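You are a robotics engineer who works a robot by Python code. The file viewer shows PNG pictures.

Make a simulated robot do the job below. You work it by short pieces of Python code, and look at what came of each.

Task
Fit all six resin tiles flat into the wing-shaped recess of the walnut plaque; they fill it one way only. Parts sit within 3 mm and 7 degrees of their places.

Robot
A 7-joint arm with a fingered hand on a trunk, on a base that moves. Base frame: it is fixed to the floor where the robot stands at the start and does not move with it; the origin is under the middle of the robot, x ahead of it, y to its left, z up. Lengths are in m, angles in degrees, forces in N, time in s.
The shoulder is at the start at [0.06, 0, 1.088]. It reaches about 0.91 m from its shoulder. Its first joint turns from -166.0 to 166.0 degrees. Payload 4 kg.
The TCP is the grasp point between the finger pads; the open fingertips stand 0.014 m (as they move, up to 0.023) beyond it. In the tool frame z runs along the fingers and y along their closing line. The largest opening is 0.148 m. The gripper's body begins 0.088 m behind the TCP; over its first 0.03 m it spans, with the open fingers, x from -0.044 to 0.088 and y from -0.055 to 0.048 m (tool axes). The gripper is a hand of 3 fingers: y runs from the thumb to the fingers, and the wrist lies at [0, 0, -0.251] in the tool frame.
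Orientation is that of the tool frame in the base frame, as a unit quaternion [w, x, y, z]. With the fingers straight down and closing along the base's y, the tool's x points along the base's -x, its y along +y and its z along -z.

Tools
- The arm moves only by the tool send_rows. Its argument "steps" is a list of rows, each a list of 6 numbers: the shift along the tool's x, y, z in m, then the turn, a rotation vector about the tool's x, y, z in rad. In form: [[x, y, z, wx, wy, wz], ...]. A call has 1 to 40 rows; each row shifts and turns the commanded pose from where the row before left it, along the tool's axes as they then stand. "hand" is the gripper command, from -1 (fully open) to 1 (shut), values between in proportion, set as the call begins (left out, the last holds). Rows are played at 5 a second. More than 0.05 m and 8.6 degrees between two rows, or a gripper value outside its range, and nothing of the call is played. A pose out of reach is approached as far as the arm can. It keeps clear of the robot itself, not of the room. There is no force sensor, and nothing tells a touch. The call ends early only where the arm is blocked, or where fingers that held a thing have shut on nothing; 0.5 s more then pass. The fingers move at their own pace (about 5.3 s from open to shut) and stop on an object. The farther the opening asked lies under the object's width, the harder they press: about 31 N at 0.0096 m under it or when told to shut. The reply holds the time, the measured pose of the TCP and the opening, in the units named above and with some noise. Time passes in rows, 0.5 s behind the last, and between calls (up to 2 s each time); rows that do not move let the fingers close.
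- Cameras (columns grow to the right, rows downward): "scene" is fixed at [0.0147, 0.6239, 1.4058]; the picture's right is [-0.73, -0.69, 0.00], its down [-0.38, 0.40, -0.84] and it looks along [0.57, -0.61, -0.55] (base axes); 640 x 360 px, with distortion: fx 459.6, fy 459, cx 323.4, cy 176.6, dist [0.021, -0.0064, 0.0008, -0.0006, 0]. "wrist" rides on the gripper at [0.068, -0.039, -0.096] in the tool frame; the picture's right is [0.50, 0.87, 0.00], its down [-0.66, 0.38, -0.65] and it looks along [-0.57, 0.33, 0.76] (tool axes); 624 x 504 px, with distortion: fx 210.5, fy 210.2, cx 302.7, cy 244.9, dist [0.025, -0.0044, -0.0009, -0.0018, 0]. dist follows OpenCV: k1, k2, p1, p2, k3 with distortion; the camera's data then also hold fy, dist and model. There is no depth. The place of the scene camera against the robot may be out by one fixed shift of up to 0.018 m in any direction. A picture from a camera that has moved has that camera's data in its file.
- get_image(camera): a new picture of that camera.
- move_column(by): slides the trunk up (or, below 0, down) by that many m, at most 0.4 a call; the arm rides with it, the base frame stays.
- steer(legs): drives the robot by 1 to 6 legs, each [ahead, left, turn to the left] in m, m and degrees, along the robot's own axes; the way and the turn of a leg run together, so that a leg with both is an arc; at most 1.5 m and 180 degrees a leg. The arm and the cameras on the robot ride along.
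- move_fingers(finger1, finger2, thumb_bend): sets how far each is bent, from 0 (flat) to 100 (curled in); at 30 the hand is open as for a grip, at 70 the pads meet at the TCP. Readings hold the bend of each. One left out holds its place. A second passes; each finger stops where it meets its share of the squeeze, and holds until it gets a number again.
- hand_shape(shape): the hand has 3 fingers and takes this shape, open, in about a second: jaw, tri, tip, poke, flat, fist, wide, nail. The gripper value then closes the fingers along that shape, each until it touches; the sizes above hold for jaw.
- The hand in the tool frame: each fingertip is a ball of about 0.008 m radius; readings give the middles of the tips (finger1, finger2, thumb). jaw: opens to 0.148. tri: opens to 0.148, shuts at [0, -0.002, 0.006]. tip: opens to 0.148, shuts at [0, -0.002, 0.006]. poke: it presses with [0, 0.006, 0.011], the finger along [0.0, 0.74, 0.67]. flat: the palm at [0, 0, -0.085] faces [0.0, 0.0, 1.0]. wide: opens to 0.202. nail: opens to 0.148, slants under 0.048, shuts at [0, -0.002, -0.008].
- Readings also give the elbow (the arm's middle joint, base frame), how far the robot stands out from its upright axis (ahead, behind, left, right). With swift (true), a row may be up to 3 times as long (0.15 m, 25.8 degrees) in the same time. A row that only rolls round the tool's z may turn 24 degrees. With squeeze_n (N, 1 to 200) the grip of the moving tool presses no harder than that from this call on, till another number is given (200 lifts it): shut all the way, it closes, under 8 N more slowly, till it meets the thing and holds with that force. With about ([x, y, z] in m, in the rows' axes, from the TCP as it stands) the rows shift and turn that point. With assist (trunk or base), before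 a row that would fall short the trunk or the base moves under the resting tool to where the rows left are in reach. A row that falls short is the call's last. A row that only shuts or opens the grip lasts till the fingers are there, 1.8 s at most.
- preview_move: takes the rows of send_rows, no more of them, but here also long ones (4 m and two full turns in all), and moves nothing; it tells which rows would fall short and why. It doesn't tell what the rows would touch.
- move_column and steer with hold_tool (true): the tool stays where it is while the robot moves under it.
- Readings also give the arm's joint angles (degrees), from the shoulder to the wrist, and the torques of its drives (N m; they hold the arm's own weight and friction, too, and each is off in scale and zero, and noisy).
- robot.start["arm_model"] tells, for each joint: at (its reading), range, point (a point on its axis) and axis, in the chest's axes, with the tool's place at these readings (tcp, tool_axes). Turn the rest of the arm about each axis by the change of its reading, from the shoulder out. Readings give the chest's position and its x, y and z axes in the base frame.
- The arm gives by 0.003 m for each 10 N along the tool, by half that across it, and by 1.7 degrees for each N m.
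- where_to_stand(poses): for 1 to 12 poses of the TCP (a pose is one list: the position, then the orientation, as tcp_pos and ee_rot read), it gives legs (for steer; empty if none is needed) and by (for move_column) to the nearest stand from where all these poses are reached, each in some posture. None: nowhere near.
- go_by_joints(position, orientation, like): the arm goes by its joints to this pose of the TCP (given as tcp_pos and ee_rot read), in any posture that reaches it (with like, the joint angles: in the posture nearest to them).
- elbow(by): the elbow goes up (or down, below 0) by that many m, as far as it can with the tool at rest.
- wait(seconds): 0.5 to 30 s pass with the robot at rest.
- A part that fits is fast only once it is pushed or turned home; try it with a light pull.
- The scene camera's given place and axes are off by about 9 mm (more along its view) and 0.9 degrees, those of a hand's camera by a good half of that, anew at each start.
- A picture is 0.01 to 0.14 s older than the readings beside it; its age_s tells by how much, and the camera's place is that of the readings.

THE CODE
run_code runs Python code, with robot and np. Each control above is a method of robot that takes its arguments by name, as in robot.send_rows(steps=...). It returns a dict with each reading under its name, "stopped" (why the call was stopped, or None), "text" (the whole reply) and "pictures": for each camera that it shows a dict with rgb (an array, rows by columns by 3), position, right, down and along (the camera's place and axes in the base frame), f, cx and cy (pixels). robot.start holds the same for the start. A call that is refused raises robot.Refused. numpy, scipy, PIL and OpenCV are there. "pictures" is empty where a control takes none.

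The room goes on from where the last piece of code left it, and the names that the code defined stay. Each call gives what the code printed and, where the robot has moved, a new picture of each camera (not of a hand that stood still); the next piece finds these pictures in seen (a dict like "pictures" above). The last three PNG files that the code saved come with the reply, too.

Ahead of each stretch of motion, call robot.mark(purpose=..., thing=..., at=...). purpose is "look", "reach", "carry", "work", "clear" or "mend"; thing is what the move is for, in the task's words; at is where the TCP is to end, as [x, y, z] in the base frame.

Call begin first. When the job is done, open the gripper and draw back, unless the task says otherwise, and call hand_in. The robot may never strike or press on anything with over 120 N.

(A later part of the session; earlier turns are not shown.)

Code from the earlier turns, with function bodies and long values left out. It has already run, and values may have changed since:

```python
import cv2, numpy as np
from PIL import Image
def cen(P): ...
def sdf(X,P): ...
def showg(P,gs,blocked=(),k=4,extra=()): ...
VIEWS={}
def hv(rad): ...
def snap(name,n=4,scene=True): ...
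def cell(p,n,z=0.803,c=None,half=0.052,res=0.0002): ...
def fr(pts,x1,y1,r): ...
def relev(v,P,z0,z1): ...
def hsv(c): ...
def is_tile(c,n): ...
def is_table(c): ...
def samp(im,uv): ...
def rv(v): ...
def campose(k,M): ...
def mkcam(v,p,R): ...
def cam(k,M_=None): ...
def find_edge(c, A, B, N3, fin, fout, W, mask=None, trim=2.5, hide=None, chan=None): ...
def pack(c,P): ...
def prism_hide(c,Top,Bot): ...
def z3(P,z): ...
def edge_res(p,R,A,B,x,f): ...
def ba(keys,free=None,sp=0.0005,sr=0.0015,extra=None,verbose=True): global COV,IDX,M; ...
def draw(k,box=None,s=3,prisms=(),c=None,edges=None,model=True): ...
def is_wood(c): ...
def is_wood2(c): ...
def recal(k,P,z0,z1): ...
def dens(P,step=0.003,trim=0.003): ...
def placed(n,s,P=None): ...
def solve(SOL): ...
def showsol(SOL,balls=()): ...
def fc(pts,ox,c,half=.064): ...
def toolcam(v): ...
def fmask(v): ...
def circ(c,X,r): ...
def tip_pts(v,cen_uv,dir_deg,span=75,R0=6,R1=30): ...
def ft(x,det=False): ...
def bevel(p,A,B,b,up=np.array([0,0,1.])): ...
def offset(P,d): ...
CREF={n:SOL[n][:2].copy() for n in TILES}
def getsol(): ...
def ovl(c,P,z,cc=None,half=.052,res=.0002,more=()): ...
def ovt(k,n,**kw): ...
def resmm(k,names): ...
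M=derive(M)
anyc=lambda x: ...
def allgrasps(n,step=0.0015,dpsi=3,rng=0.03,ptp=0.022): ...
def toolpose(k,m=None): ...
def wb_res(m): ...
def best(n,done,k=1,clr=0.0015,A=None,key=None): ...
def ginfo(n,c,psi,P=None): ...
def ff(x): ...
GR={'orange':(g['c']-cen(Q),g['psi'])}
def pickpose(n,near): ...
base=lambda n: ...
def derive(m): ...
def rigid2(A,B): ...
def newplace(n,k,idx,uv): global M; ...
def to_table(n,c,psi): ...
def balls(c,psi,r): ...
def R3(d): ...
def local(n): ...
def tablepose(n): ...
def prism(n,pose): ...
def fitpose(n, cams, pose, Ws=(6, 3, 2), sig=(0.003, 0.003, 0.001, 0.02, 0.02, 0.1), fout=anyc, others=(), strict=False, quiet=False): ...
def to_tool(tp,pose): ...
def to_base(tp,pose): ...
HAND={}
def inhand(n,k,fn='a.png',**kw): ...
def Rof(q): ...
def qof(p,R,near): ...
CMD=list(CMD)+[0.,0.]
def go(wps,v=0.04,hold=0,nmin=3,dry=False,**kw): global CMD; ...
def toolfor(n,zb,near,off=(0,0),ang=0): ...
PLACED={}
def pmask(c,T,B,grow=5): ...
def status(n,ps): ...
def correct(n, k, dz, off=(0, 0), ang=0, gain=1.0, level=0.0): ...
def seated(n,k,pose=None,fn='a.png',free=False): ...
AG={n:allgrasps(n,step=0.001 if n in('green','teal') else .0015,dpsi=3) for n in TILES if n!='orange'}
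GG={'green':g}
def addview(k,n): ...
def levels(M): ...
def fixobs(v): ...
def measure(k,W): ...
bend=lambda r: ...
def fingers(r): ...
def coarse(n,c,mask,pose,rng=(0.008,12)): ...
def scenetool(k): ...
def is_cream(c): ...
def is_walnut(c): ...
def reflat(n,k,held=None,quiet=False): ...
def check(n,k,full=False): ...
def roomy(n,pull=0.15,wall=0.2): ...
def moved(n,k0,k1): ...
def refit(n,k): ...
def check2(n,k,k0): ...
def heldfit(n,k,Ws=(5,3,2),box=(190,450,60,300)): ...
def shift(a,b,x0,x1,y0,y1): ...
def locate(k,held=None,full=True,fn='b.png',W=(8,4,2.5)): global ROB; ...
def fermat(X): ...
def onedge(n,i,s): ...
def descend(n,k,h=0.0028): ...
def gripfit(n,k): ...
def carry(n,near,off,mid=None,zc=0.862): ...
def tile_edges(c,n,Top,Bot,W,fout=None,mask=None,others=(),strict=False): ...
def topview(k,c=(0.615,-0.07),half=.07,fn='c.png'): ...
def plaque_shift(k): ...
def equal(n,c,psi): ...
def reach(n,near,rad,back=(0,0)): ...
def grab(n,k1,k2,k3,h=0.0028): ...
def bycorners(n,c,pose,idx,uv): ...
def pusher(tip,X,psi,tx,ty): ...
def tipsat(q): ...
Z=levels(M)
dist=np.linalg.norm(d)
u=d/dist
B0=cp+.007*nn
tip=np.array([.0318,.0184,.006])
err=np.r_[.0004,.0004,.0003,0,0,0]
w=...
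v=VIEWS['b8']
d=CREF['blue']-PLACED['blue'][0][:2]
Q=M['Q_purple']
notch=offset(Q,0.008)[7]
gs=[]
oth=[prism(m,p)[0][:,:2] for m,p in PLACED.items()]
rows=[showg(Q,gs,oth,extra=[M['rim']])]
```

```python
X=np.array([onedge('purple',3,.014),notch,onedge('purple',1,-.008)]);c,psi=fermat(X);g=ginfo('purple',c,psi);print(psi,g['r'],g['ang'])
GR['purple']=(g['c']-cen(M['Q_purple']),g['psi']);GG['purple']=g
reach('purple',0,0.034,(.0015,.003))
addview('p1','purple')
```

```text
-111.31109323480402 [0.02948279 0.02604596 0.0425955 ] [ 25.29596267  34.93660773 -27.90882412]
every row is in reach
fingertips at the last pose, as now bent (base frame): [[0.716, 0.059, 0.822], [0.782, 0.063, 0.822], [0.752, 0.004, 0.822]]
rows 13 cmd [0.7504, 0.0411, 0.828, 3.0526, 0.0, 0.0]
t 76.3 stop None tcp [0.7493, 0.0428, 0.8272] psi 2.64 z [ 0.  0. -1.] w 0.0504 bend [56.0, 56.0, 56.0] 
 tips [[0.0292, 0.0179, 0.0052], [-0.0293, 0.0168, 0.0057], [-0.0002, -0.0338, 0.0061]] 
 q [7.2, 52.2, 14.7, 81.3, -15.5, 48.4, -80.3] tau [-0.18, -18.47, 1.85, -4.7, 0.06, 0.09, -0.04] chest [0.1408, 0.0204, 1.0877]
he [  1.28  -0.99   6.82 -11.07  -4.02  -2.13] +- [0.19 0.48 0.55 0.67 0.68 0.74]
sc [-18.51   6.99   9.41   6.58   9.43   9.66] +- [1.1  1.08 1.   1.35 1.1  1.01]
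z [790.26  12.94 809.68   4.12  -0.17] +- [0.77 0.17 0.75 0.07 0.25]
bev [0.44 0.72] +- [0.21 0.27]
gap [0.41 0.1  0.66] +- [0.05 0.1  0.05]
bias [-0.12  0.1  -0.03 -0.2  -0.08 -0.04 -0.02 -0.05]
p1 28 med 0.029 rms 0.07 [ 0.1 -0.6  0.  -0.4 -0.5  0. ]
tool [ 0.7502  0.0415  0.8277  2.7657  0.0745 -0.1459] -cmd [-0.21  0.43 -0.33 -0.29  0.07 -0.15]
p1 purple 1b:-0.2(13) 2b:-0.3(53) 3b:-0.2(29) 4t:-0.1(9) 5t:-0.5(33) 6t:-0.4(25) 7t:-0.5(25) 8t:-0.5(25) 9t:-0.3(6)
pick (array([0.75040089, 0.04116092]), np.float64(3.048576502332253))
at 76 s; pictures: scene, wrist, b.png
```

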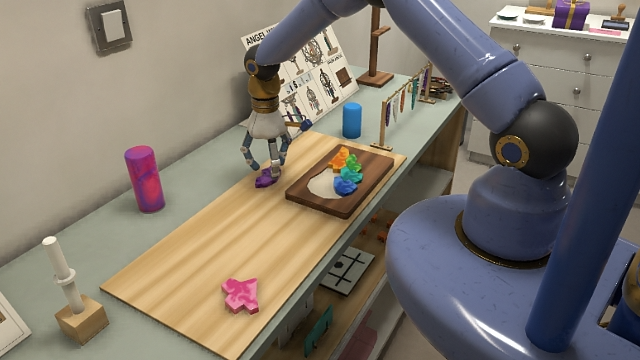

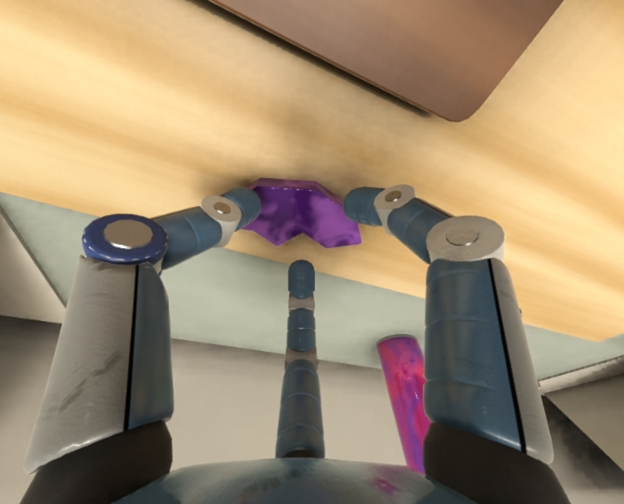

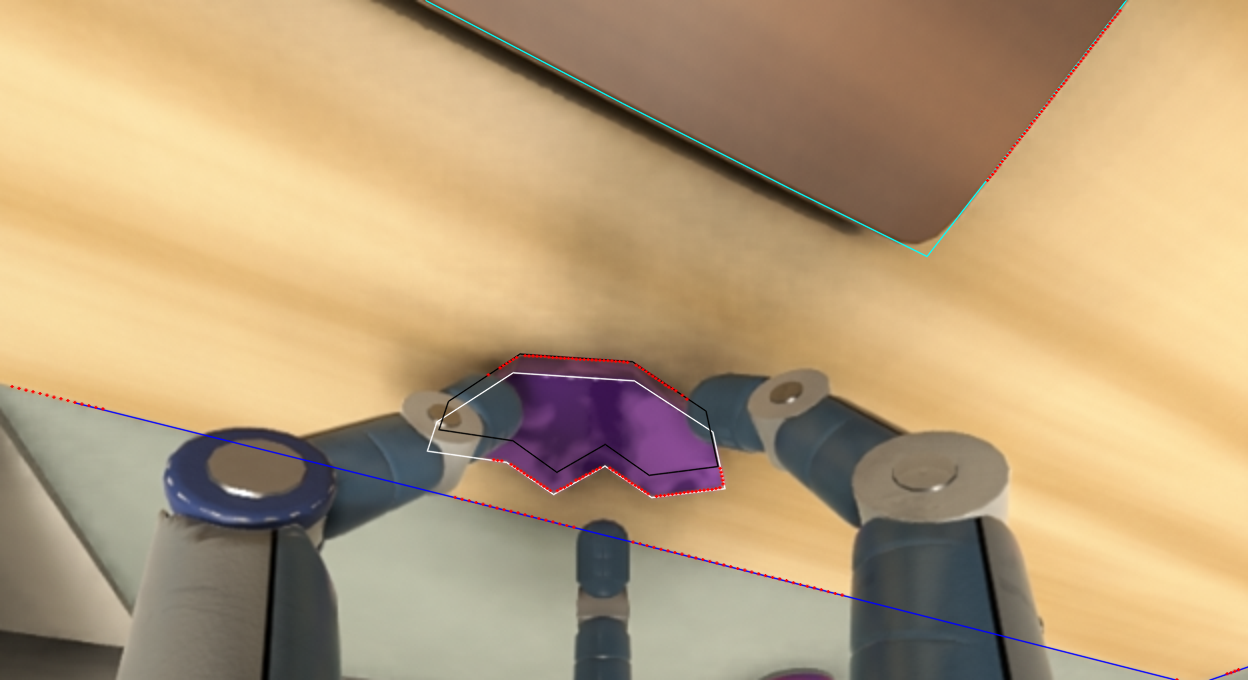

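```python
import inspect
print(CMD)
print(GG['purple'])
print(GR['purple'])
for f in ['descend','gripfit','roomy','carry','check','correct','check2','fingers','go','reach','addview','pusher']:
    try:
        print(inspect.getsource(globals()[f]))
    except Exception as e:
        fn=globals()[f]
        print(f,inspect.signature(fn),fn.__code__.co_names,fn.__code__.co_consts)
from PIL import Image
Image.fromarray(VIEWS['p1']['rgb'] if 'rgb' in VIEWS['p1'] else seen['wrist']['rgb']).resize((1248,1008)).save('a.png')
Image.fromarray(seen['scene']['rgb']).resize((1280,720)).save('b.png')
```

```text
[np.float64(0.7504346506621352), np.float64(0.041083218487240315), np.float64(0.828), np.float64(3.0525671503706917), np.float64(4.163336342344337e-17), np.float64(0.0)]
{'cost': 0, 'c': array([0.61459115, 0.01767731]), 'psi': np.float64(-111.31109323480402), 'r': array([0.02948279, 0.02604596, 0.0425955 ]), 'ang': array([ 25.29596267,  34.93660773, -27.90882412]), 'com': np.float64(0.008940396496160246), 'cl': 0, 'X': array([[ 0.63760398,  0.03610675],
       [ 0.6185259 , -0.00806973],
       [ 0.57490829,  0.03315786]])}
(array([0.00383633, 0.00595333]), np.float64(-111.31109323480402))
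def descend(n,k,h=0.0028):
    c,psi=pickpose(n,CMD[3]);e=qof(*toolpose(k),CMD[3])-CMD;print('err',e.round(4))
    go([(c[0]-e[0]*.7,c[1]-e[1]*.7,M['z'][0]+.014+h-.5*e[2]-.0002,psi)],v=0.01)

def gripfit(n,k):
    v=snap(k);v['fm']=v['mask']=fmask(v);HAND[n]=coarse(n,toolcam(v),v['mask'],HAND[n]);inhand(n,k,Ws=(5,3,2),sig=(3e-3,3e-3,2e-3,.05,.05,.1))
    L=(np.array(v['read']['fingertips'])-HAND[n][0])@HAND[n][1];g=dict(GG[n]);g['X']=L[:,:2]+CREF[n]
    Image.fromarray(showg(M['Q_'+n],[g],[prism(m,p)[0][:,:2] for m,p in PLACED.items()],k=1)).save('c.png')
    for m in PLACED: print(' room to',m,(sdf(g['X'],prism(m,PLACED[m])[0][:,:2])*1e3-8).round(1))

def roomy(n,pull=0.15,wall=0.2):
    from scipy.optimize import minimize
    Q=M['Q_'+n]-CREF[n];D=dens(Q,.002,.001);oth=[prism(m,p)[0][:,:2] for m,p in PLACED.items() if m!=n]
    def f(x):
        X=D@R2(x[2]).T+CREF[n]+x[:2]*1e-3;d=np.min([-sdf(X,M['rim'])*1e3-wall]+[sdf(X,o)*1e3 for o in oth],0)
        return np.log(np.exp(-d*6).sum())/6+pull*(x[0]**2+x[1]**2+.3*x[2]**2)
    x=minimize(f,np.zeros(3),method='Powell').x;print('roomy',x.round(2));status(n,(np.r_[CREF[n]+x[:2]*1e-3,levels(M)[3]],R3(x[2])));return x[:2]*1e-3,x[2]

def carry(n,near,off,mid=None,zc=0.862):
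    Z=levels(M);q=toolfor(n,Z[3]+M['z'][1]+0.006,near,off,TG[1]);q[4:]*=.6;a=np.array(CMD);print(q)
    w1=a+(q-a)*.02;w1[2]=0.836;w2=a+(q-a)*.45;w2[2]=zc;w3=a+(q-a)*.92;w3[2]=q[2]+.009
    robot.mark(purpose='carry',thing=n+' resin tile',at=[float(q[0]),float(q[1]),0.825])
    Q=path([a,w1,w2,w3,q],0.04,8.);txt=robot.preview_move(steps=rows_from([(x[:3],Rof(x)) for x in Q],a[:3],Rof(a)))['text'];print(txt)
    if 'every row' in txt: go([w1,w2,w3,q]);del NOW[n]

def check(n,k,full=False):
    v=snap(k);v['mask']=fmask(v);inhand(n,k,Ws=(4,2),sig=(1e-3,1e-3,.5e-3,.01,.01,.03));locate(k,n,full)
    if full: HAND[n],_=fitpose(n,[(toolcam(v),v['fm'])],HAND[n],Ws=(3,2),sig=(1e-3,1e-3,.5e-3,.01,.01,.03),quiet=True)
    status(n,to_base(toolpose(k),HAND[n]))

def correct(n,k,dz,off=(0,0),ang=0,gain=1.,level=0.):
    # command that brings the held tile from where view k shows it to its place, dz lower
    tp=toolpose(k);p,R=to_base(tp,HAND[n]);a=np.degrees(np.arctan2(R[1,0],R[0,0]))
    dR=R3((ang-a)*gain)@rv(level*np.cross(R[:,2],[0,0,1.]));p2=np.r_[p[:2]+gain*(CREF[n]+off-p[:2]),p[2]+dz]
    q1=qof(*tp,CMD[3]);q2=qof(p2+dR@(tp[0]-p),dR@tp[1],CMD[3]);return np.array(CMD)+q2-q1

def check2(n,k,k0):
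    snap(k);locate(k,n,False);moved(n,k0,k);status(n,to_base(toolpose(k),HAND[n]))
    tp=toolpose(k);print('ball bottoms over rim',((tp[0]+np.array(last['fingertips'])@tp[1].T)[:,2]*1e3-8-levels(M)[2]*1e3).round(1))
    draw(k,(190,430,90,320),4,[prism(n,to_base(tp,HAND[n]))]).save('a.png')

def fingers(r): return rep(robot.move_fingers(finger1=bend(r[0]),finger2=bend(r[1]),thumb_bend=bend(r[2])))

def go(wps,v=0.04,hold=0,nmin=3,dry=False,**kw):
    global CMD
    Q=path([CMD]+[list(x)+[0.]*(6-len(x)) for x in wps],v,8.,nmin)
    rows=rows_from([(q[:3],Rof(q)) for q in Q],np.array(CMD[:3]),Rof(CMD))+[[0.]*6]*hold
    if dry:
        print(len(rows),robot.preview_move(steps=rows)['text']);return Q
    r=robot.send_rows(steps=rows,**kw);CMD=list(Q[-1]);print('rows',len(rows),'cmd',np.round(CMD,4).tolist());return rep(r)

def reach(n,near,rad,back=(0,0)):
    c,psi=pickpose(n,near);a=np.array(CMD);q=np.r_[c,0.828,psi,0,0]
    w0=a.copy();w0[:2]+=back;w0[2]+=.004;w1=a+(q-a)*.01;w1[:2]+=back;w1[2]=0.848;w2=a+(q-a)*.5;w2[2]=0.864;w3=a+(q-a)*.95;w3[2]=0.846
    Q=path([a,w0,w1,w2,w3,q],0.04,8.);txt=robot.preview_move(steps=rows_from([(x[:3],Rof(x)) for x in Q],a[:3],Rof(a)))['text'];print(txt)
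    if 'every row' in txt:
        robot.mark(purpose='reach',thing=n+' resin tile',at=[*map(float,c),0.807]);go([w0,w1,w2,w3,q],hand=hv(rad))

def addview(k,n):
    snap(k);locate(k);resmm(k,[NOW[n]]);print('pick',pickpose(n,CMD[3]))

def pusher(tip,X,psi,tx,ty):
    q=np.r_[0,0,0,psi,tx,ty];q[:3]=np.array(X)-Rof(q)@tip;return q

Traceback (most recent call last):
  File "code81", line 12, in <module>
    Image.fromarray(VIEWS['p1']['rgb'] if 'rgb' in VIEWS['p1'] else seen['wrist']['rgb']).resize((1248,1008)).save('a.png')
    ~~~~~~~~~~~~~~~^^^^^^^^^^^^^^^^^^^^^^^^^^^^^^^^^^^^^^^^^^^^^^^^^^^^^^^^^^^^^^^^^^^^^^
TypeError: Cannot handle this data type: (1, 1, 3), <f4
at 76 s; pictures: none, as the robot has not moved
```

```python
Image.fromarray(seen['wrist']['rgb']).resize((1248,1008)).save('a.png')
Image.fromarray(seen['scene']['rgb']).resize((1280,720)).save('b.png')
Image.fromarray(showg(M['Q_purple'],[GG['purple']],[prism(m,p)[0][:,:2] for m,p in PLACED.items()],k=1)).save('c.png')
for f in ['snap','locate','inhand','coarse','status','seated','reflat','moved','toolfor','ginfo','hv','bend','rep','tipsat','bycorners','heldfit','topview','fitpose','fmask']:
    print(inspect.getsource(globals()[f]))
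```

```text
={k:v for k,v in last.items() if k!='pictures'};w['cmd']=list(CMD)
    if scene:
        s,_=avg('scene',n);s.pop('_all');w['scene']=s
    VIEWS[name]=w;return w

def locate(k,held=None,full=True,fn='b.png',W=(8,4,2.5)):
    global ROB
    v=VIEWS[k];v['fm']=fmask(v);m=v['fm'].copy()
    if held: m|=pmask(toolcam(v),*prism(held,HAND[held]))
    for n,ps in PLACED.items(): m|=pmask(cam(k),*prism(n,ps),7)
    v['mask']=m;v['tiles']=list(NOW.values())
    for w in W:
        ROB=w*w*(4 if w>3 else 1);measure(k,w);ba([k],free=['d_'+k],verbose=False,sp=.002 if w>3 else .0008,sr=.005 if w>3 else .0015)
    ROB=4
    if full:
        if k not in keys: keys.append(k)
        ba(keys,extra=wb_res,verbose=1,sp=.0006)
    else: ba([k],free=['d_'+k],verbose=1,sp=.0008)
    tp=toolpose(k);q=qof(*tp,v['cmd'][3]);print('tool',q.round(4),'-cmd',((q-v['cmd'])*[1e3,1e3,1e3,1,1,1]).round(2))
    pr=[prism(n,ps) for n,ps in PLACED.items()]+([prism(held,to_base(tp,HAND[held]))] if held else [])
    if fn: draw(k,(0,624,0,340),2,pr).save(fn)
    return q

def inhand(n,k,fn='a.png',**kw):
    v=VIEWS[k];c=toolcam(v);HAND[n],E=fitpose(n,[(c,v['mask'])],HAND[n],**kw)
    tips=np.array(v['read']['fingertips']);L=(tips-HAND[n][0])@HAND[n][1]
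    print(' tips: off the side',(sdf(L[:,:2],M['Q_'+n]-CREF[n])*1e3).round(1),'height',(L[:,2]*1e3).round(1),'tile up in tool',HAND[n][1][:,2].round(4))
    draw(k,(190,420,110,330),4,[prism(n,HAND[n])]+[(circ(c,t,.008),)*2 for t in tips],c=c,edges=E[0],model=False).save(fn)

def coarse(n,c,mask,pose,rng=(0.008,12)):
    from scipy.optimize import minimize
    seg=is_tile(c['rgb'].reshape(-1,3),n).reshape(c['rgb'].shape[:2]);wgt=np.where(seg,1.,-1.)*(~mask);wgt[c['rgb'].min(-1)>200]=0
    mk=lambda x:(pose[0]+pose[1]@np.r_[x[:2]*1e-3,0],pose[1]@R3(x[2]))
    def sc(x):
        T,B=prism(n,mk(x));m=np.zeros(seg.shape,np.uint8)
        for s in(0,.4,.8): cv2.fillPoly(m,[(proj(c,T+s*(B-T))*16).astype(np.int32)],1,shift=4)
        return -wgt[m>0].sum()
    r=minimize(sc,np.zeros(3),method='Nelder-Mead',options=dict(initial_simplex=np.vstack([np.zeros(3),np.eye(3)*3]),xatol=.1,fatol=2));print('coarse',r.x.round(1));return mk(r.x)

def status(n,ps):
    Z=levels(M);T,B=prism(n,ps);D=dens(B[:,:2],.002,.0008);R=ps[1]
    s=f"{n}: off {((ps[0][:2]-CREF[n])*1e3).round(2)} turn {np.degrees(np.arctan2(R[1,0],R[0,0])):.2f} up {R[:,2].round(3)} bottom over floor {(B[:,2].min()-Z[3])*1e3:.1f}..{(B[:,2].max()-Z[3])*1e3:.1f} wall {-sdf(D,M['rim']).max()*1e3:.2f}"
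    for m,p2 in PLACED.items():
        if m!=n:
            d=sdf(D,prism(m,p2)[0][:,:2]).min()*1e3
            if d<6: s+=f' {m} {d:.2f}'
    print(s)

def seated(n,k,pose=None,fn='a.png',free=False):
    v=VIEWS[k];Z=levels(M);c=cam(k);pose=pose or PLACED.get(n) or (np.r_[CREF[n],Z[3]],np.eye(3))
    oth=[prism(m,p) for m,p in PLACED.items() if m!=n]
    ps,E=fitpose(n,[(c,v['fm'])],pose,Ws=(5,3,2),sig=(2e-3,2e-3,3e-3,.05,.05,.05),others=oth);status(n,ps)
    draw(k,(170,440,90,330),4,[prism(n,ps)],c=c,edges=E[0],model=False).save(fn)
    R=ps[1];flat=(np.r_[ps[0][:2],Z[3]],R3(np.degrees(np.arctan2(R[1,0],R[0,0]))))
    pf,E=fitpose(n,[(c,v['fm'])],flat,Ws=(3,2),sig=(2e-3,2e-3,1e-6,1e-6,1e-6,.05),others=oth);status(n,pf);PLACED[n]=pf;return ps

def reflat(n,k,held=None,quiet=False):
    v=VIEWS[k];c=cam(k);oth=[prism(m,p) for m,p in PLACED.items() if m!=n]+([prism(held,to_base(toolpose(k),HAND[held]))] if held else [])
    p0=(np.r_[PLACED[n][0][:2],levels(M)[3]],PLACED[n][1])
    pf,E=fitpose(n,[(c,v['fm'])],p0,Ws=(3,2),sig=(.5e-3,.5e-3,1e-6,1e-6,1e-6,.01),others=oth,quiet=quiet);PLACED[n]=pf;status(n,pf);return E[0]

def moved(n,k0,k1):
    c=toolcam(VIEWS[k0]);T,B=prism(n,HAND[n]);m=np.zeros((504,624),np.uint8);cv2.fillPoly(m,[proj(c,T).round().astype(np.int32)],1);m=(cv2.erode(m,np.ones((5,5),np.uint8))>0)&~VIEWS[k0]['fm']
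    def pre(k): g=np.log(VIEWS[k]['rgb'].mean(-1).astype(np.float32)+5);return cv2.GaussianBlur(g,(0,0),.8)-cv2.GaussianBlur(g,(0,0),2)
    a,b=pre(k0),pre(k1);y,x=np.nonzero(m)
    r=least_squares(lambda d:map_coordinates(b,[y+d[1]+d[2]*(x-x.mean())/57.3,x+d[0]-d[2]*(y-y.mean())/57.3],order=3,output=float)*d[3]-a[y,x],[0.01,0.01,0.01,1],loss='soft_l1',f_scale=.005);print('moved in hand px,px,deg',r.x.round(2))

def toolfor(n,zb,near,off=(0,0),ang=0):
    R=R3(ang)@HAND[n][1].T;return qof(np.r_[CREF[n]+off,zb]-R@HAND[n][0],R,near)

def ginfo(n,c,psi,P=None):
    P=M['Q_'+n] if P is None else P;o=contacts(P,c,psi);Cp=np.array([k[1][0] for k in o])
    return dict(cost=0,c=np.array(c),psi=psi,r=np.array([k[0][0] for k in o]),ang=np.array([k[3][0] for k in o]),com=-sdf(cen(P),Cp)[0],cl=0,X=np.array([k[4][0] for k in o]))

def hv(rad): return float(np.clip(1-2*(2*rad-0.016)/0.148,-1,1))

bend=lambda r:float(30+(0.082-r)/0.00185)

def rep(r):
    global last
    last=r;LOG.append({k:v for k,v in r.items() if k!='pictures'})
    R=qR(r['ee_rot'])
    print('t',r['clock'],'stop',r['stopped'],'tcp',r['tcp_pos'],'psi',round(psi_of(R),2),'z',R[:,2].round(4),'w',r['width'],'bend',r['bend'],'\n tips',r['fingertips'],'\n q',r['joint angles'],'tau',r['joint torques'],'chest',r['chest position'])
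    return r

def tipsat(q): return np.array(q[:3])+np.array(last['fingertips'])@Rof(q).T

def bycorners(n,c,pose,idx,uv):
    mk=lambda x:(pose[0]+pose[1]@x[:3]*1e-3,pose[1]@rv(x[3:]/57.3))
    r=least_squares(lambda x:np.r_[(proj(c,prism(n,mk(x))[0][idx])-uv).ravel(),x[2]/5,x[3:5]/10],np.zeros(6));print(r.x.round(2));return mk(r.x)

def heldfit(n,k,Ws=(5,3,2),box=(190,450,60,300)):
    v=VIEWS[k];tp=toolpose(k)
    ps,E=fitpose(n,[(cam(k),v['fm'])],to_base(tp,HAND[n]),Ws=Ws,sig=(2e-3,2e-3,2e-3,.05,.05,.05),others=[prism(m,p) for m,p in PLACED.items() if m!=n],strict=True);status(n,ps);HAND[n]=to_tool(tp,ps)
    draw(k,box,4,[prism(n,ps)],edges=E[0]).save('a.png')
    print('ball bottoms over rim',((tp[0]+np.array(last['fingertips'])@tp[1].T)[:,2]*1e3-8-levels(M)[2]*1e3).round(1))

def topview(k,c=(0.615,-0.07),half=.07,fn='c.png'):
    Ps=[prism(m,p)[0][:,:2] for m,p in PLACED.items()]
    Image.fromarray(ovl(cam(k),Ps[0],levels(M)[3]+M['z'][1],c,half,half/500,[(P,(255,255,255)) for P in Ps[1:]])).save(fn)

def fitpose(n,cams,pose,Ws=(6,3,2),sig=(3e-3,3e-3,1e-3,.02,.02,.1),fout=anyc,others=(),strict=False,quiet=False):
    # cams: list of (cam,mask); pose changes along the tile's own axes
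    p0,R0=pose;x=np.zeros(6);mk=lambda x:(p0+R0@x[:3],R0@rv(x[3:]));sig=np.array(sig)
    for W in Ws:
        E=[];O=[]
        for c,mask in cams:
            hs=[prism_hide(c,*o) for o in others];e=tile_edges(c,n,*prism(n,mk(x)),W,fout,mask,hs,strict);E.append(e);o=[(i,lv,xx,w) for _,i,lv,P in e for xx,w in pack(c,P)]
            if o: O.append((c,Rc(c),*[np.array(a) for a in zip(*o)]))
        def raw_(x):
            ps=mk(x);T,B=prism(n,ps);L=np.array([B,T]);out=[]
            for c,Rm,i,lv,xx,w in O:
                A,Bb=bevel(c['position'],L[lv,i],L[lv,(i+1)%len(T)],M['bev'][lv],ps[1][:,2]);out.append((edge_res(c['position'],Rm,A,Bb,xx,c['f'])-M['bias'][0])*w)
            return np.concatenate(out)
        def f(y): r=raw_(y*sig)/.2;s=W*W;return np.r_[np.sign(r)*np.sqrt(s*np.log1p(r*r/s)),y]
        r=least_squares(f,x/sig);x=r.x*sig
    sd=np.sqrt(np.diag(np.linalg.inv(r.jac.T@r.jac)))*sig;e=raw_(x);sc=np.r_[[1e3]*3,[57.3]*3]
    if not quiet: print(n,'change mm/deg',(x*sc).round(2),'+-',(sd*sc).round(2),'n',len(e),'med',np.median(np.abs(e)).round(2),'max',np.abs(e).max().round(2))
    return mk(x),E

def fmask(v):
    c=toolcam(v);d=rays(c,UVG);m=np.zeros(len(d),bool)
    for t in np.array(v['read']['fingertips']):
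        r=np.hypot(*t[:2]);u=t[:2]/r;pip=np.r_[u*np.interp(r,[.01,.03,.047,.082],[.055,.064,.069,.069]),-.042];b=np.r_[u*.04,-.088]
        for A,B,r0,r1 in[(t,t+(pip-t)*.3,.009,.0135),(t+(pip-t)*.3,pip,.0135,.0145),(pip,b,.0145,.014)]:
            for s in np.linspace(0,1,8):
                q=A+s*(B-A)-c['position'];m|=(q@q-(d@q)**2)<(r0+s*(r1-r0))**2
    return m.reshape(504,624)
at 76 s; pictures: a.png, b.png, c.png
```

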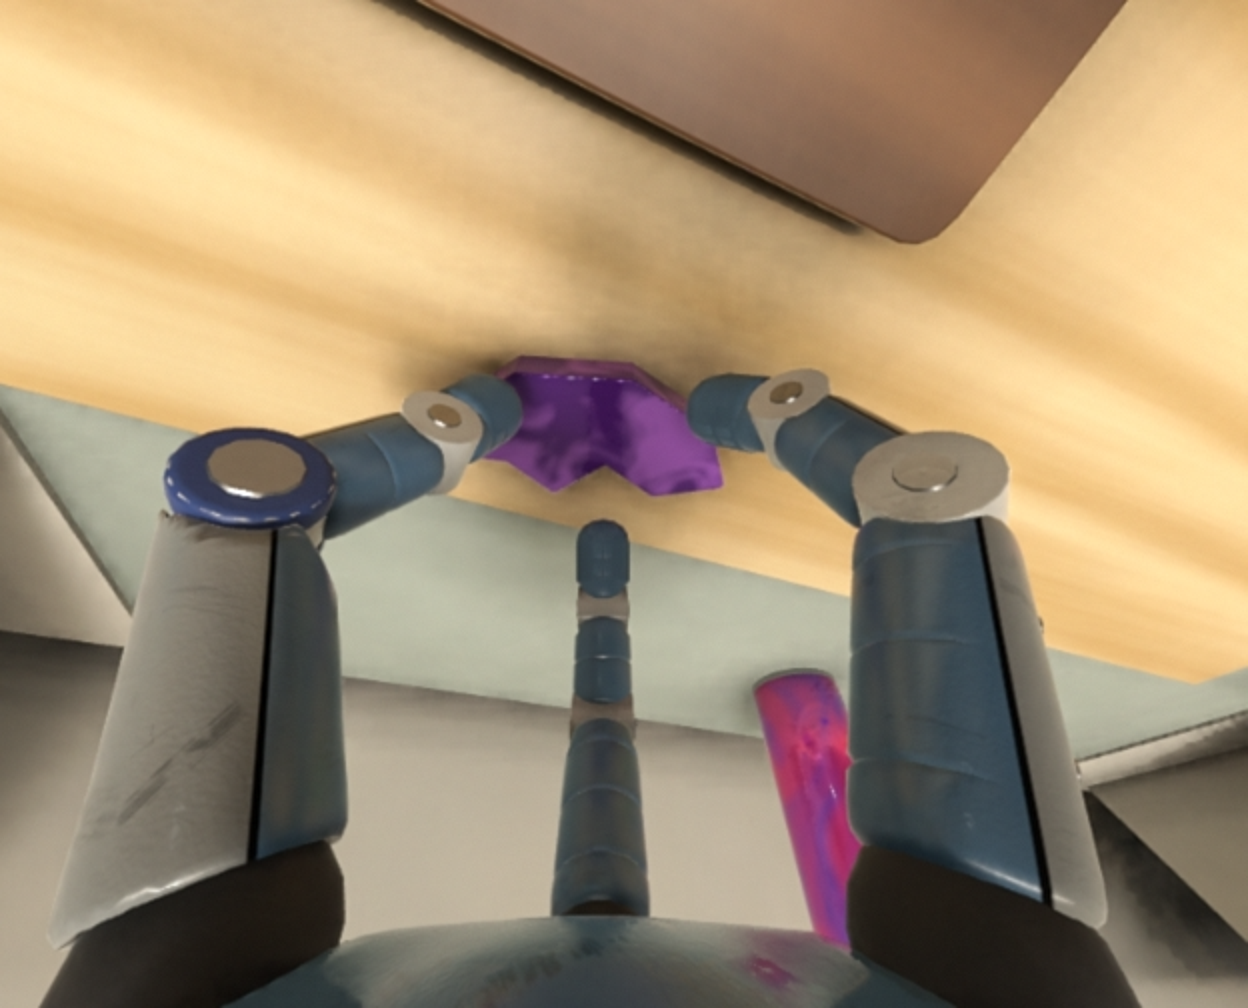

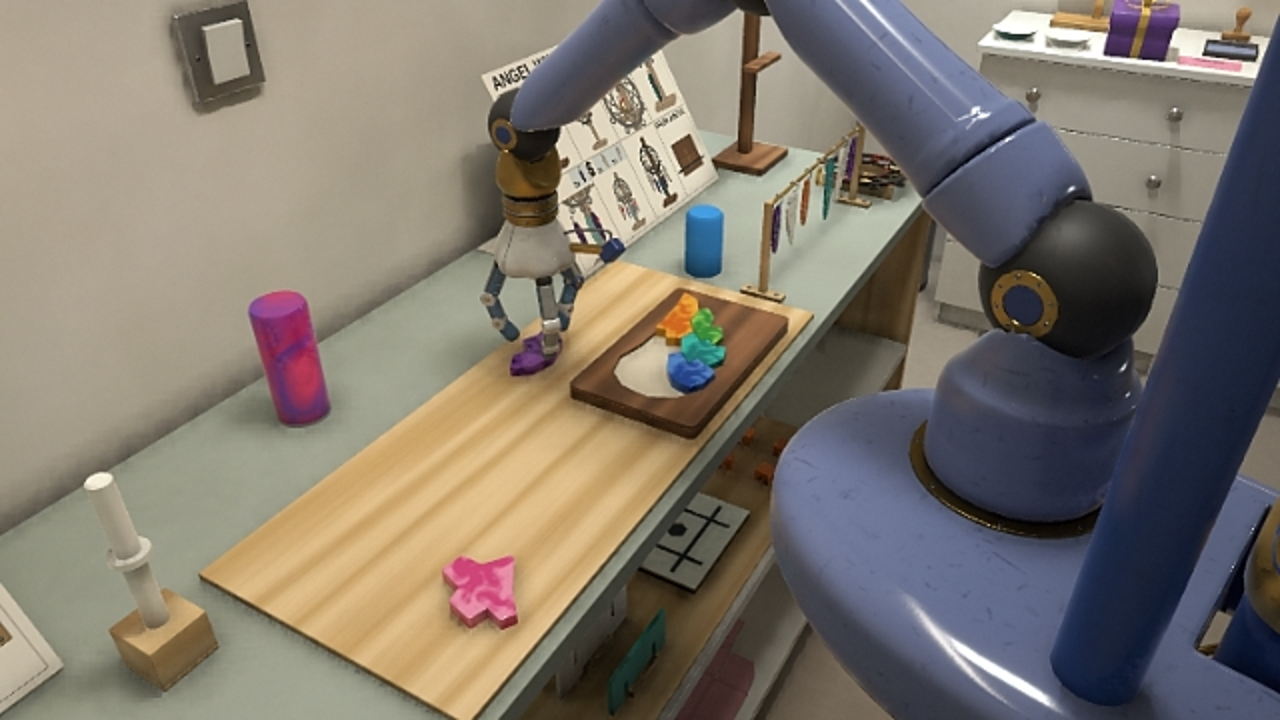

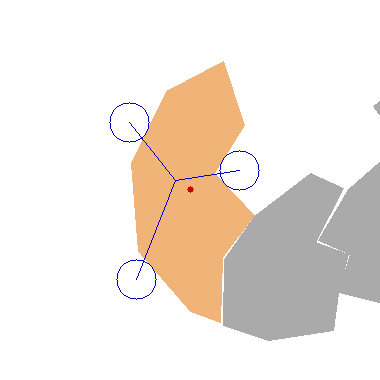

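```python
fingers(GG['purple']['r']+.004)
descend('purple','p1')
snap('p2');locate('p2',None,False)
HAND['purple']=to_tool(toolpose('p2'),tablepose('purple'))
q=qof(*toolpose('p2'),CMD[3]); gg=ginfo('purple',q[:2],q[3],M['purple']);print(gg)
inhand('purple','p2',Ws=(4,2))
```

```text
t 77.2 stop None tcp [0.7494, 0.0428, 0.8275] psi 2.64 z [ 0.  0. -1.] w 0.0548 bend [56.0, 58.0, 49.0] 
 tips [[0.0292, 0.0179, 0.0052], [-0.0258, 0.0144, 0.0063], [0.0003, -0.0455, 0.006]] 
 q [7.2, 52.1, 14.7, 81.3, -15.5, 48.4, -80.3] tau [-0.22, -17.98, 1.76, -4.45, 0.01, 0.04, -0.04] chest [0.1408, 0.0204, 1.0877]
err [-0.0002  0.0004 -0.0003 -0.2869  0.0745 -0.1459]
rows 4 cmd [0.7505, 0.0409, 0.807, 3.0486, 0.0, 0.0]
t 78.4 stop None tcp [0.7504, 0.0422, 0.8064] psi 2.64 z [ 0.  0. -1.] w 0.0547 bend [56.0, 58.0, 49.0] 
 tips [[0.0292, 0.0179, 0.0052], [-0.0258, 0.0144, 0.0063], [0.0003, -0.0455, 0.006]] 
 q [6.9, 54.6, 14.3, 80.6, -16.0, 46.6, -80.1] tau [0.02, -18.69, 1.84, -4.04, 0.02, -0.03, -0.02] chest [0.1409, 0.0203, 1.0877]
bias [-0.12  0.1  -0.03 -0.2  -0.08 -0.04 -0.02 -0.05]
p2 30 med 0.081 rms 0.14 [ 0.3 -0.1  0.9 -0.4 -0.6  0.5]
tool [ 0.7518  0.0415  0.8074  2.727   0.1468 -0.1769] -cmd [ 1.28  0.6   0.37 -0.32  0.15 -0.18]
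{'cost': 0, 'c': array([0.75183098, 0.04145663]), 'psi': np.float64(2.727008514200662), 'r': array([0.03112704, 0.02510273, 0.04342198]), 'ang': array([ 25.63190596,  35.19022755, -27.67608917]), 'com': np.float64(0.009855999880738446), 'cl': 0, 'X': array([[ 0.72416423,  0.05571999],
       [ 0.77294881,  0.05502809],
       [ 0.75389688, -0.00191617]])}
purple change mm/deg [-0.09 -0.1  -0.14 -0.23 -0.22  0.3 ] +- [0.11 0.18 0.21 0.51 0.35 0.34] n 22 med 0.08 max 0.41
 tips: off the side [10.4 11.4 10. ] height [12.  11.  11.4] tile up in tool [-0.0009 -0.0027 -1.    ]
at 78 s; pictures: scene, wrist, b.png, a.png
```

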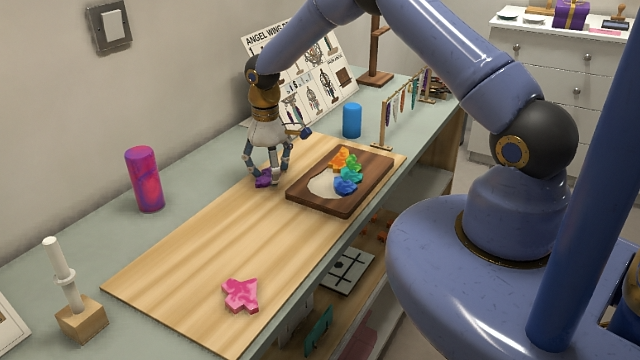

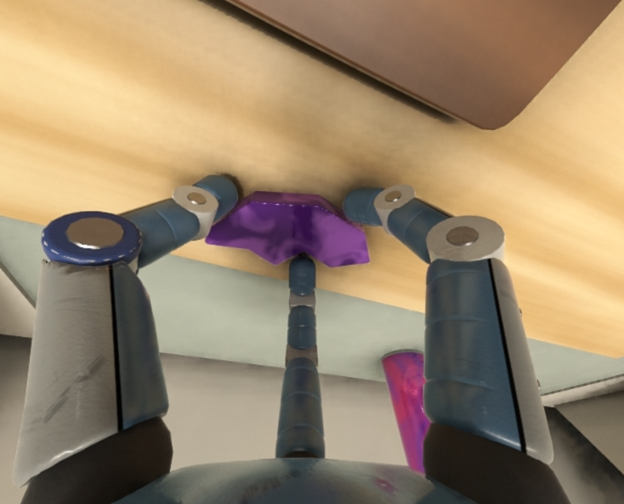

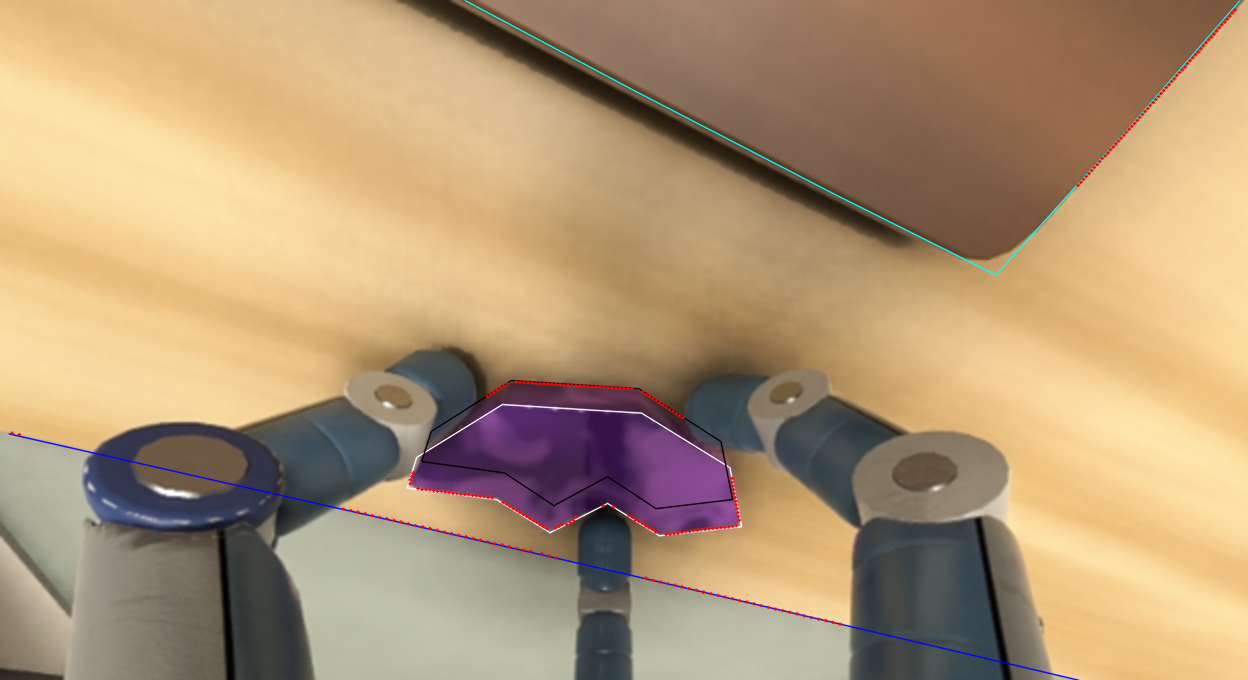

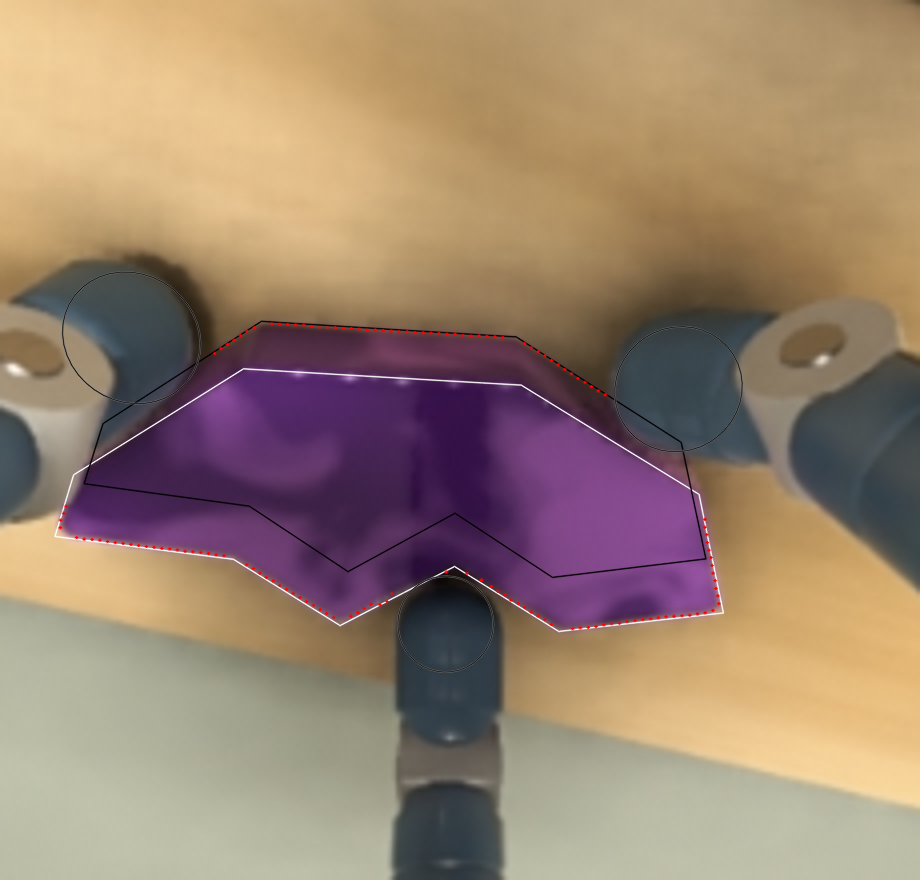

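```python
fingers(gg['r']-np.array([.005,.005,.0045]))
gripfit('purple','p3')
```

```text
t 79.6 stop None tcp [0.7503, 0.0422, 0.8064] psi 2.64 z [ 0.  0. -1.] w 0.0432 bend [60.0, 61.0, 52.0] 
 tips [[0.0238, 0.0123, 0.0067], [-0.0211, 0.0118, 0.0071], [-0.0008, -0.0394, 0.006]] 
 q [6.9, 54.6, 14.3, 80.6, -16.0, 46.6, -80.1] tau [-0.14, -18.58, 1.81, -4.32, -0.03, 0.02, -0.02] chest [0.1409, 0.0204, 1.0877]
coarse [ 1.3 -1.3 -1.2]
purple change mm/deg [-0.96 -0.03  0.52  1.02  0.75 -0.36] +- [0.13 0.32 0.39 0.69 0.43 0.44] n 19 med 0.06 max 0.3
 tips: off the side [6.  6.  5.1] height [ 9.9 10.1 10.1] tile up in tool [-0.0129  0.0157 -0.9998]
0 [0.6146 0.0177] -111.31109323480402 [29.5 26.  42.6] [ 25.  35. -28.] 8.9 0.0
 room to orange [ 90.2  53.8 106.7]
 room to green [114.2  70.3 110.5]
 room to teal [78.9 34.6 63.7]
 room to blue [52.4 10.9 24.8]
at 80 s; pictures: scene, wrist, a.png, c.png
```

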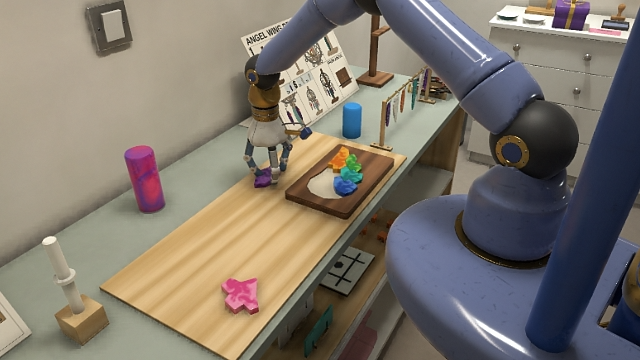

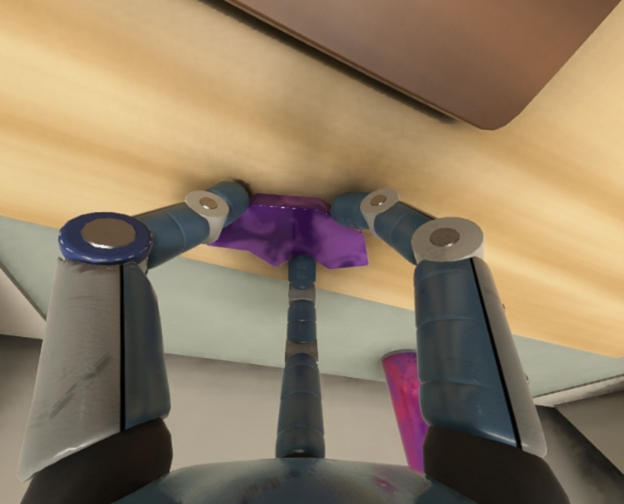

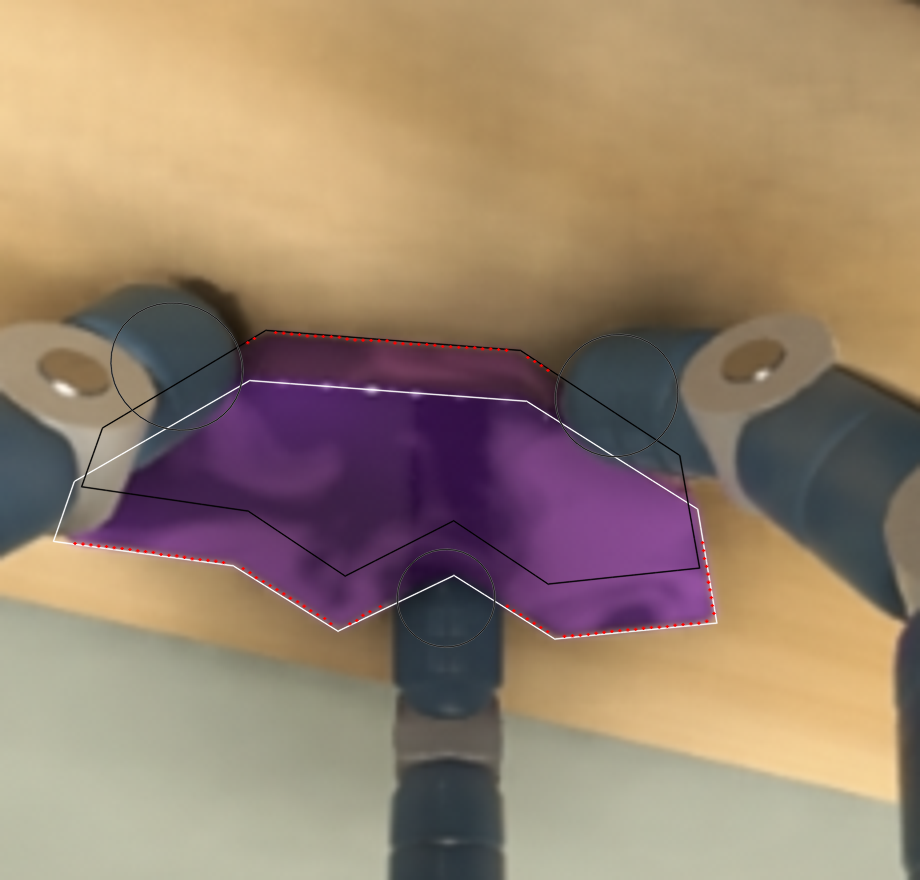

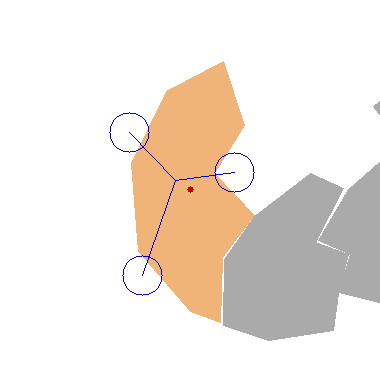

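```python
TG=roomy('purple',pull=0.4)
carry('purple',-111,TG[0])
check('purple','p4',True)
```

```text
roomy [ 0.15 -0.13 -0.27]
purple: off [ 0.15 -0.13] turn -0.27 up [ 0. -0.  1.] bottom over floor 0.0..0.0 wall 1.15 blue 0.73
[   0.61396185    0.01785677    0.84120338 -110.68752533   -0.60672715   -0.34942419]
every row is in reach
fingertips at the last pose, as now bent (base frame): [[0.635, 0.037, 0.836], [0.618, -0.005, 0.835], [0.576, 0.033, 0.835]]
rows 20 cmd [0.614, 0.0179, 0.8412, -110.6875, -0.6067, -0.3494]
t 84.1 stop None tcp [0.6131, 0.0188, 0.8391] psi -110.52 z [ 0.0046 -0.0066 -1.    ] w 0.0432 bend [60.0, 61.0, 52.0] 
 tips [[0.0237, 0.0136, 0.0058], [-0.0218, 0.0121, 0.0069], [-0.0008, -0.0394, 0.006]] 
 q [-10.5, 33.8, -12.9, 116.2, 13.0, 31.1, 9.2] tau [-0.41, -13.51, -0.64, -3.69, 0.01, -0.04, -0.04] chest [0.1408, 0.0204, 1.0882]
purple change mm/deg [-0.1  -0.36 -0.06 -0.19  0.46 -0.55] +- [0.11 0.2  0.23 0.42 0.34 0.36] n 17 med 0.08 max 0.29
 tips: off the side [6.5 6.4 5.2] height [11.1 10.3  9.9] tile up in tool [-0.007   0.0222 -0.9997]
he [  1.33  -1.02   6.82 -11.06  -4.    -2.2 ] +- [0.19 0.48 0.55 0.64 0.67 0.74]
sc [-18.4    7.01   9.27   6.54   9.36   9.69] +- [1.1  1.08 1.   1.35 1.1  1.01]
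z [790.19  12.95 809.64   4.12  -0.22] +- [0.76 0.17 0.74 0.07 0.24]
bev [0.46 0.71] +- [0.21 0.27]
gap [0.41 0.09 0.66] +- [0.05 0.1  0.05]
bias [-0.12  0.1  -0.03 -0.2  -0.08 -0.04 -0.03 -0.04]
p4 22 med 0.021 rms 0.04 [ 0.6  0.   0.3 -0.2  0.1  1.2]
tool [   0.6138    0.0182    0.8406 -110.4556   -0.4748   -0.2946] -cmd [-0.18  0.32 -0.58  0.23  0.13  0.05]
purple: off [-0.05 -0.04] turn -0.77 up [ 0.016 -0.005  1.   ] bottom over floor 17.3..19.0 wall 0.66 blue 0.63
at 84 s; pictures: scene, wrist, a.png, b.png
```

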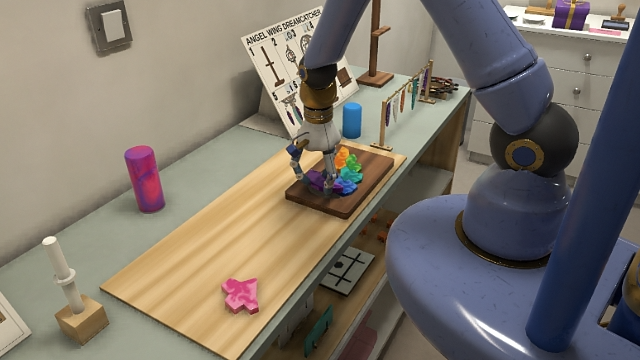

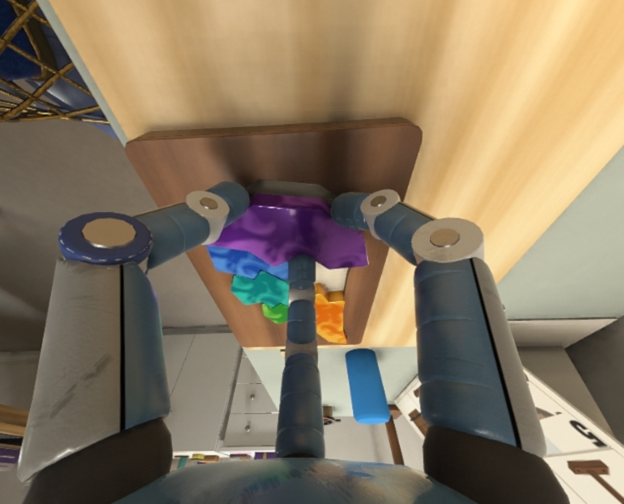

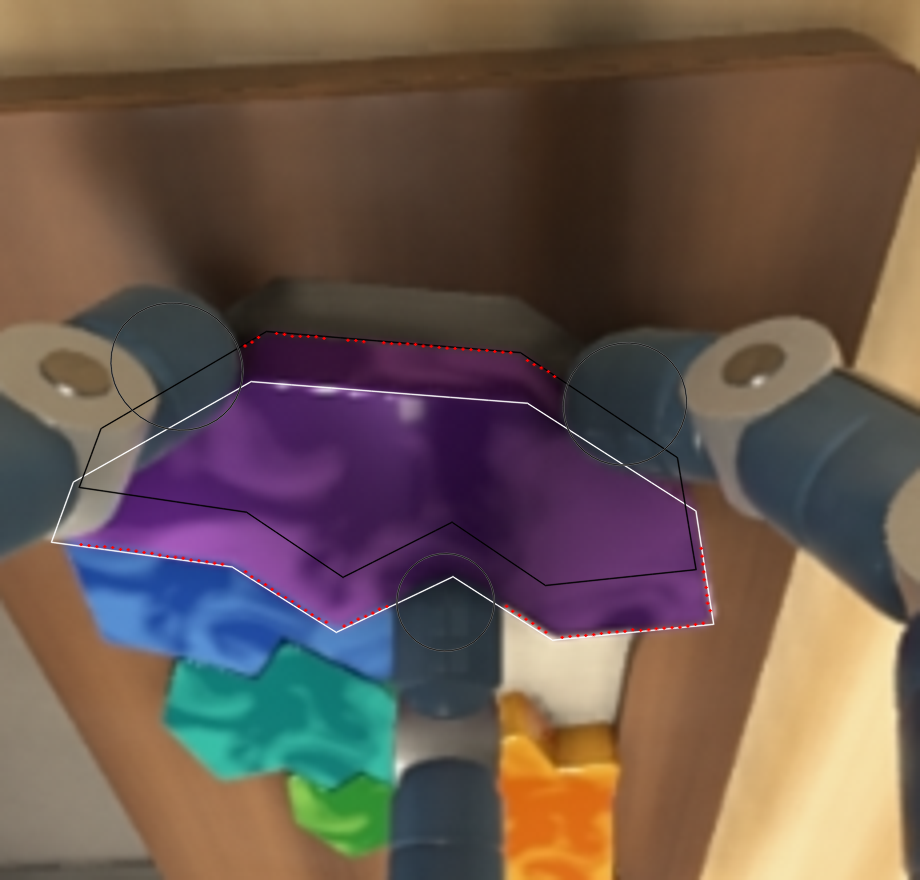

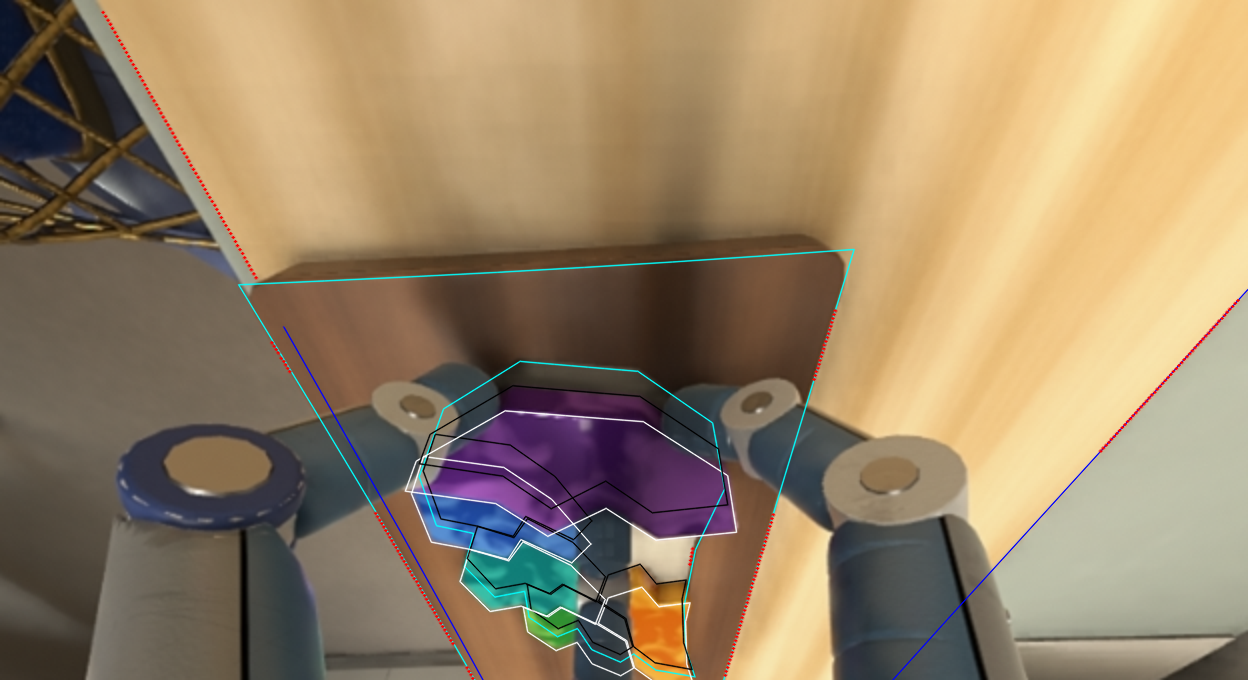

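```python
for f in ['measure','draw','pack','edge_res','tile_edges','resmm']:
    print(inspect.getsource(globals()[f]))
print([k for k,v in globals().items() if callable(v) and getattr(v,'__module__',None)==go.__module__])
for n in ['teal','orange','blue']:
    old=PLACED[n];status(n,old)
    try: reflat(n,'p4','purple')
    except Exception as e: print(e)
    PLACED[n]=old
```

```text
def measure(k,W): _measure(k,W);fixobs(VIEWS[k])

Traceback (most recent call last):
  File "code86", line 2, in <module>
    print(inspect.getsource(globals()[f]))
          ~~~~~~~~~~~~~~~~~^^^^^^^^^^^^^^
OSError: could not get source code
at 84 s; pictures: none, as the robot has not moved
```

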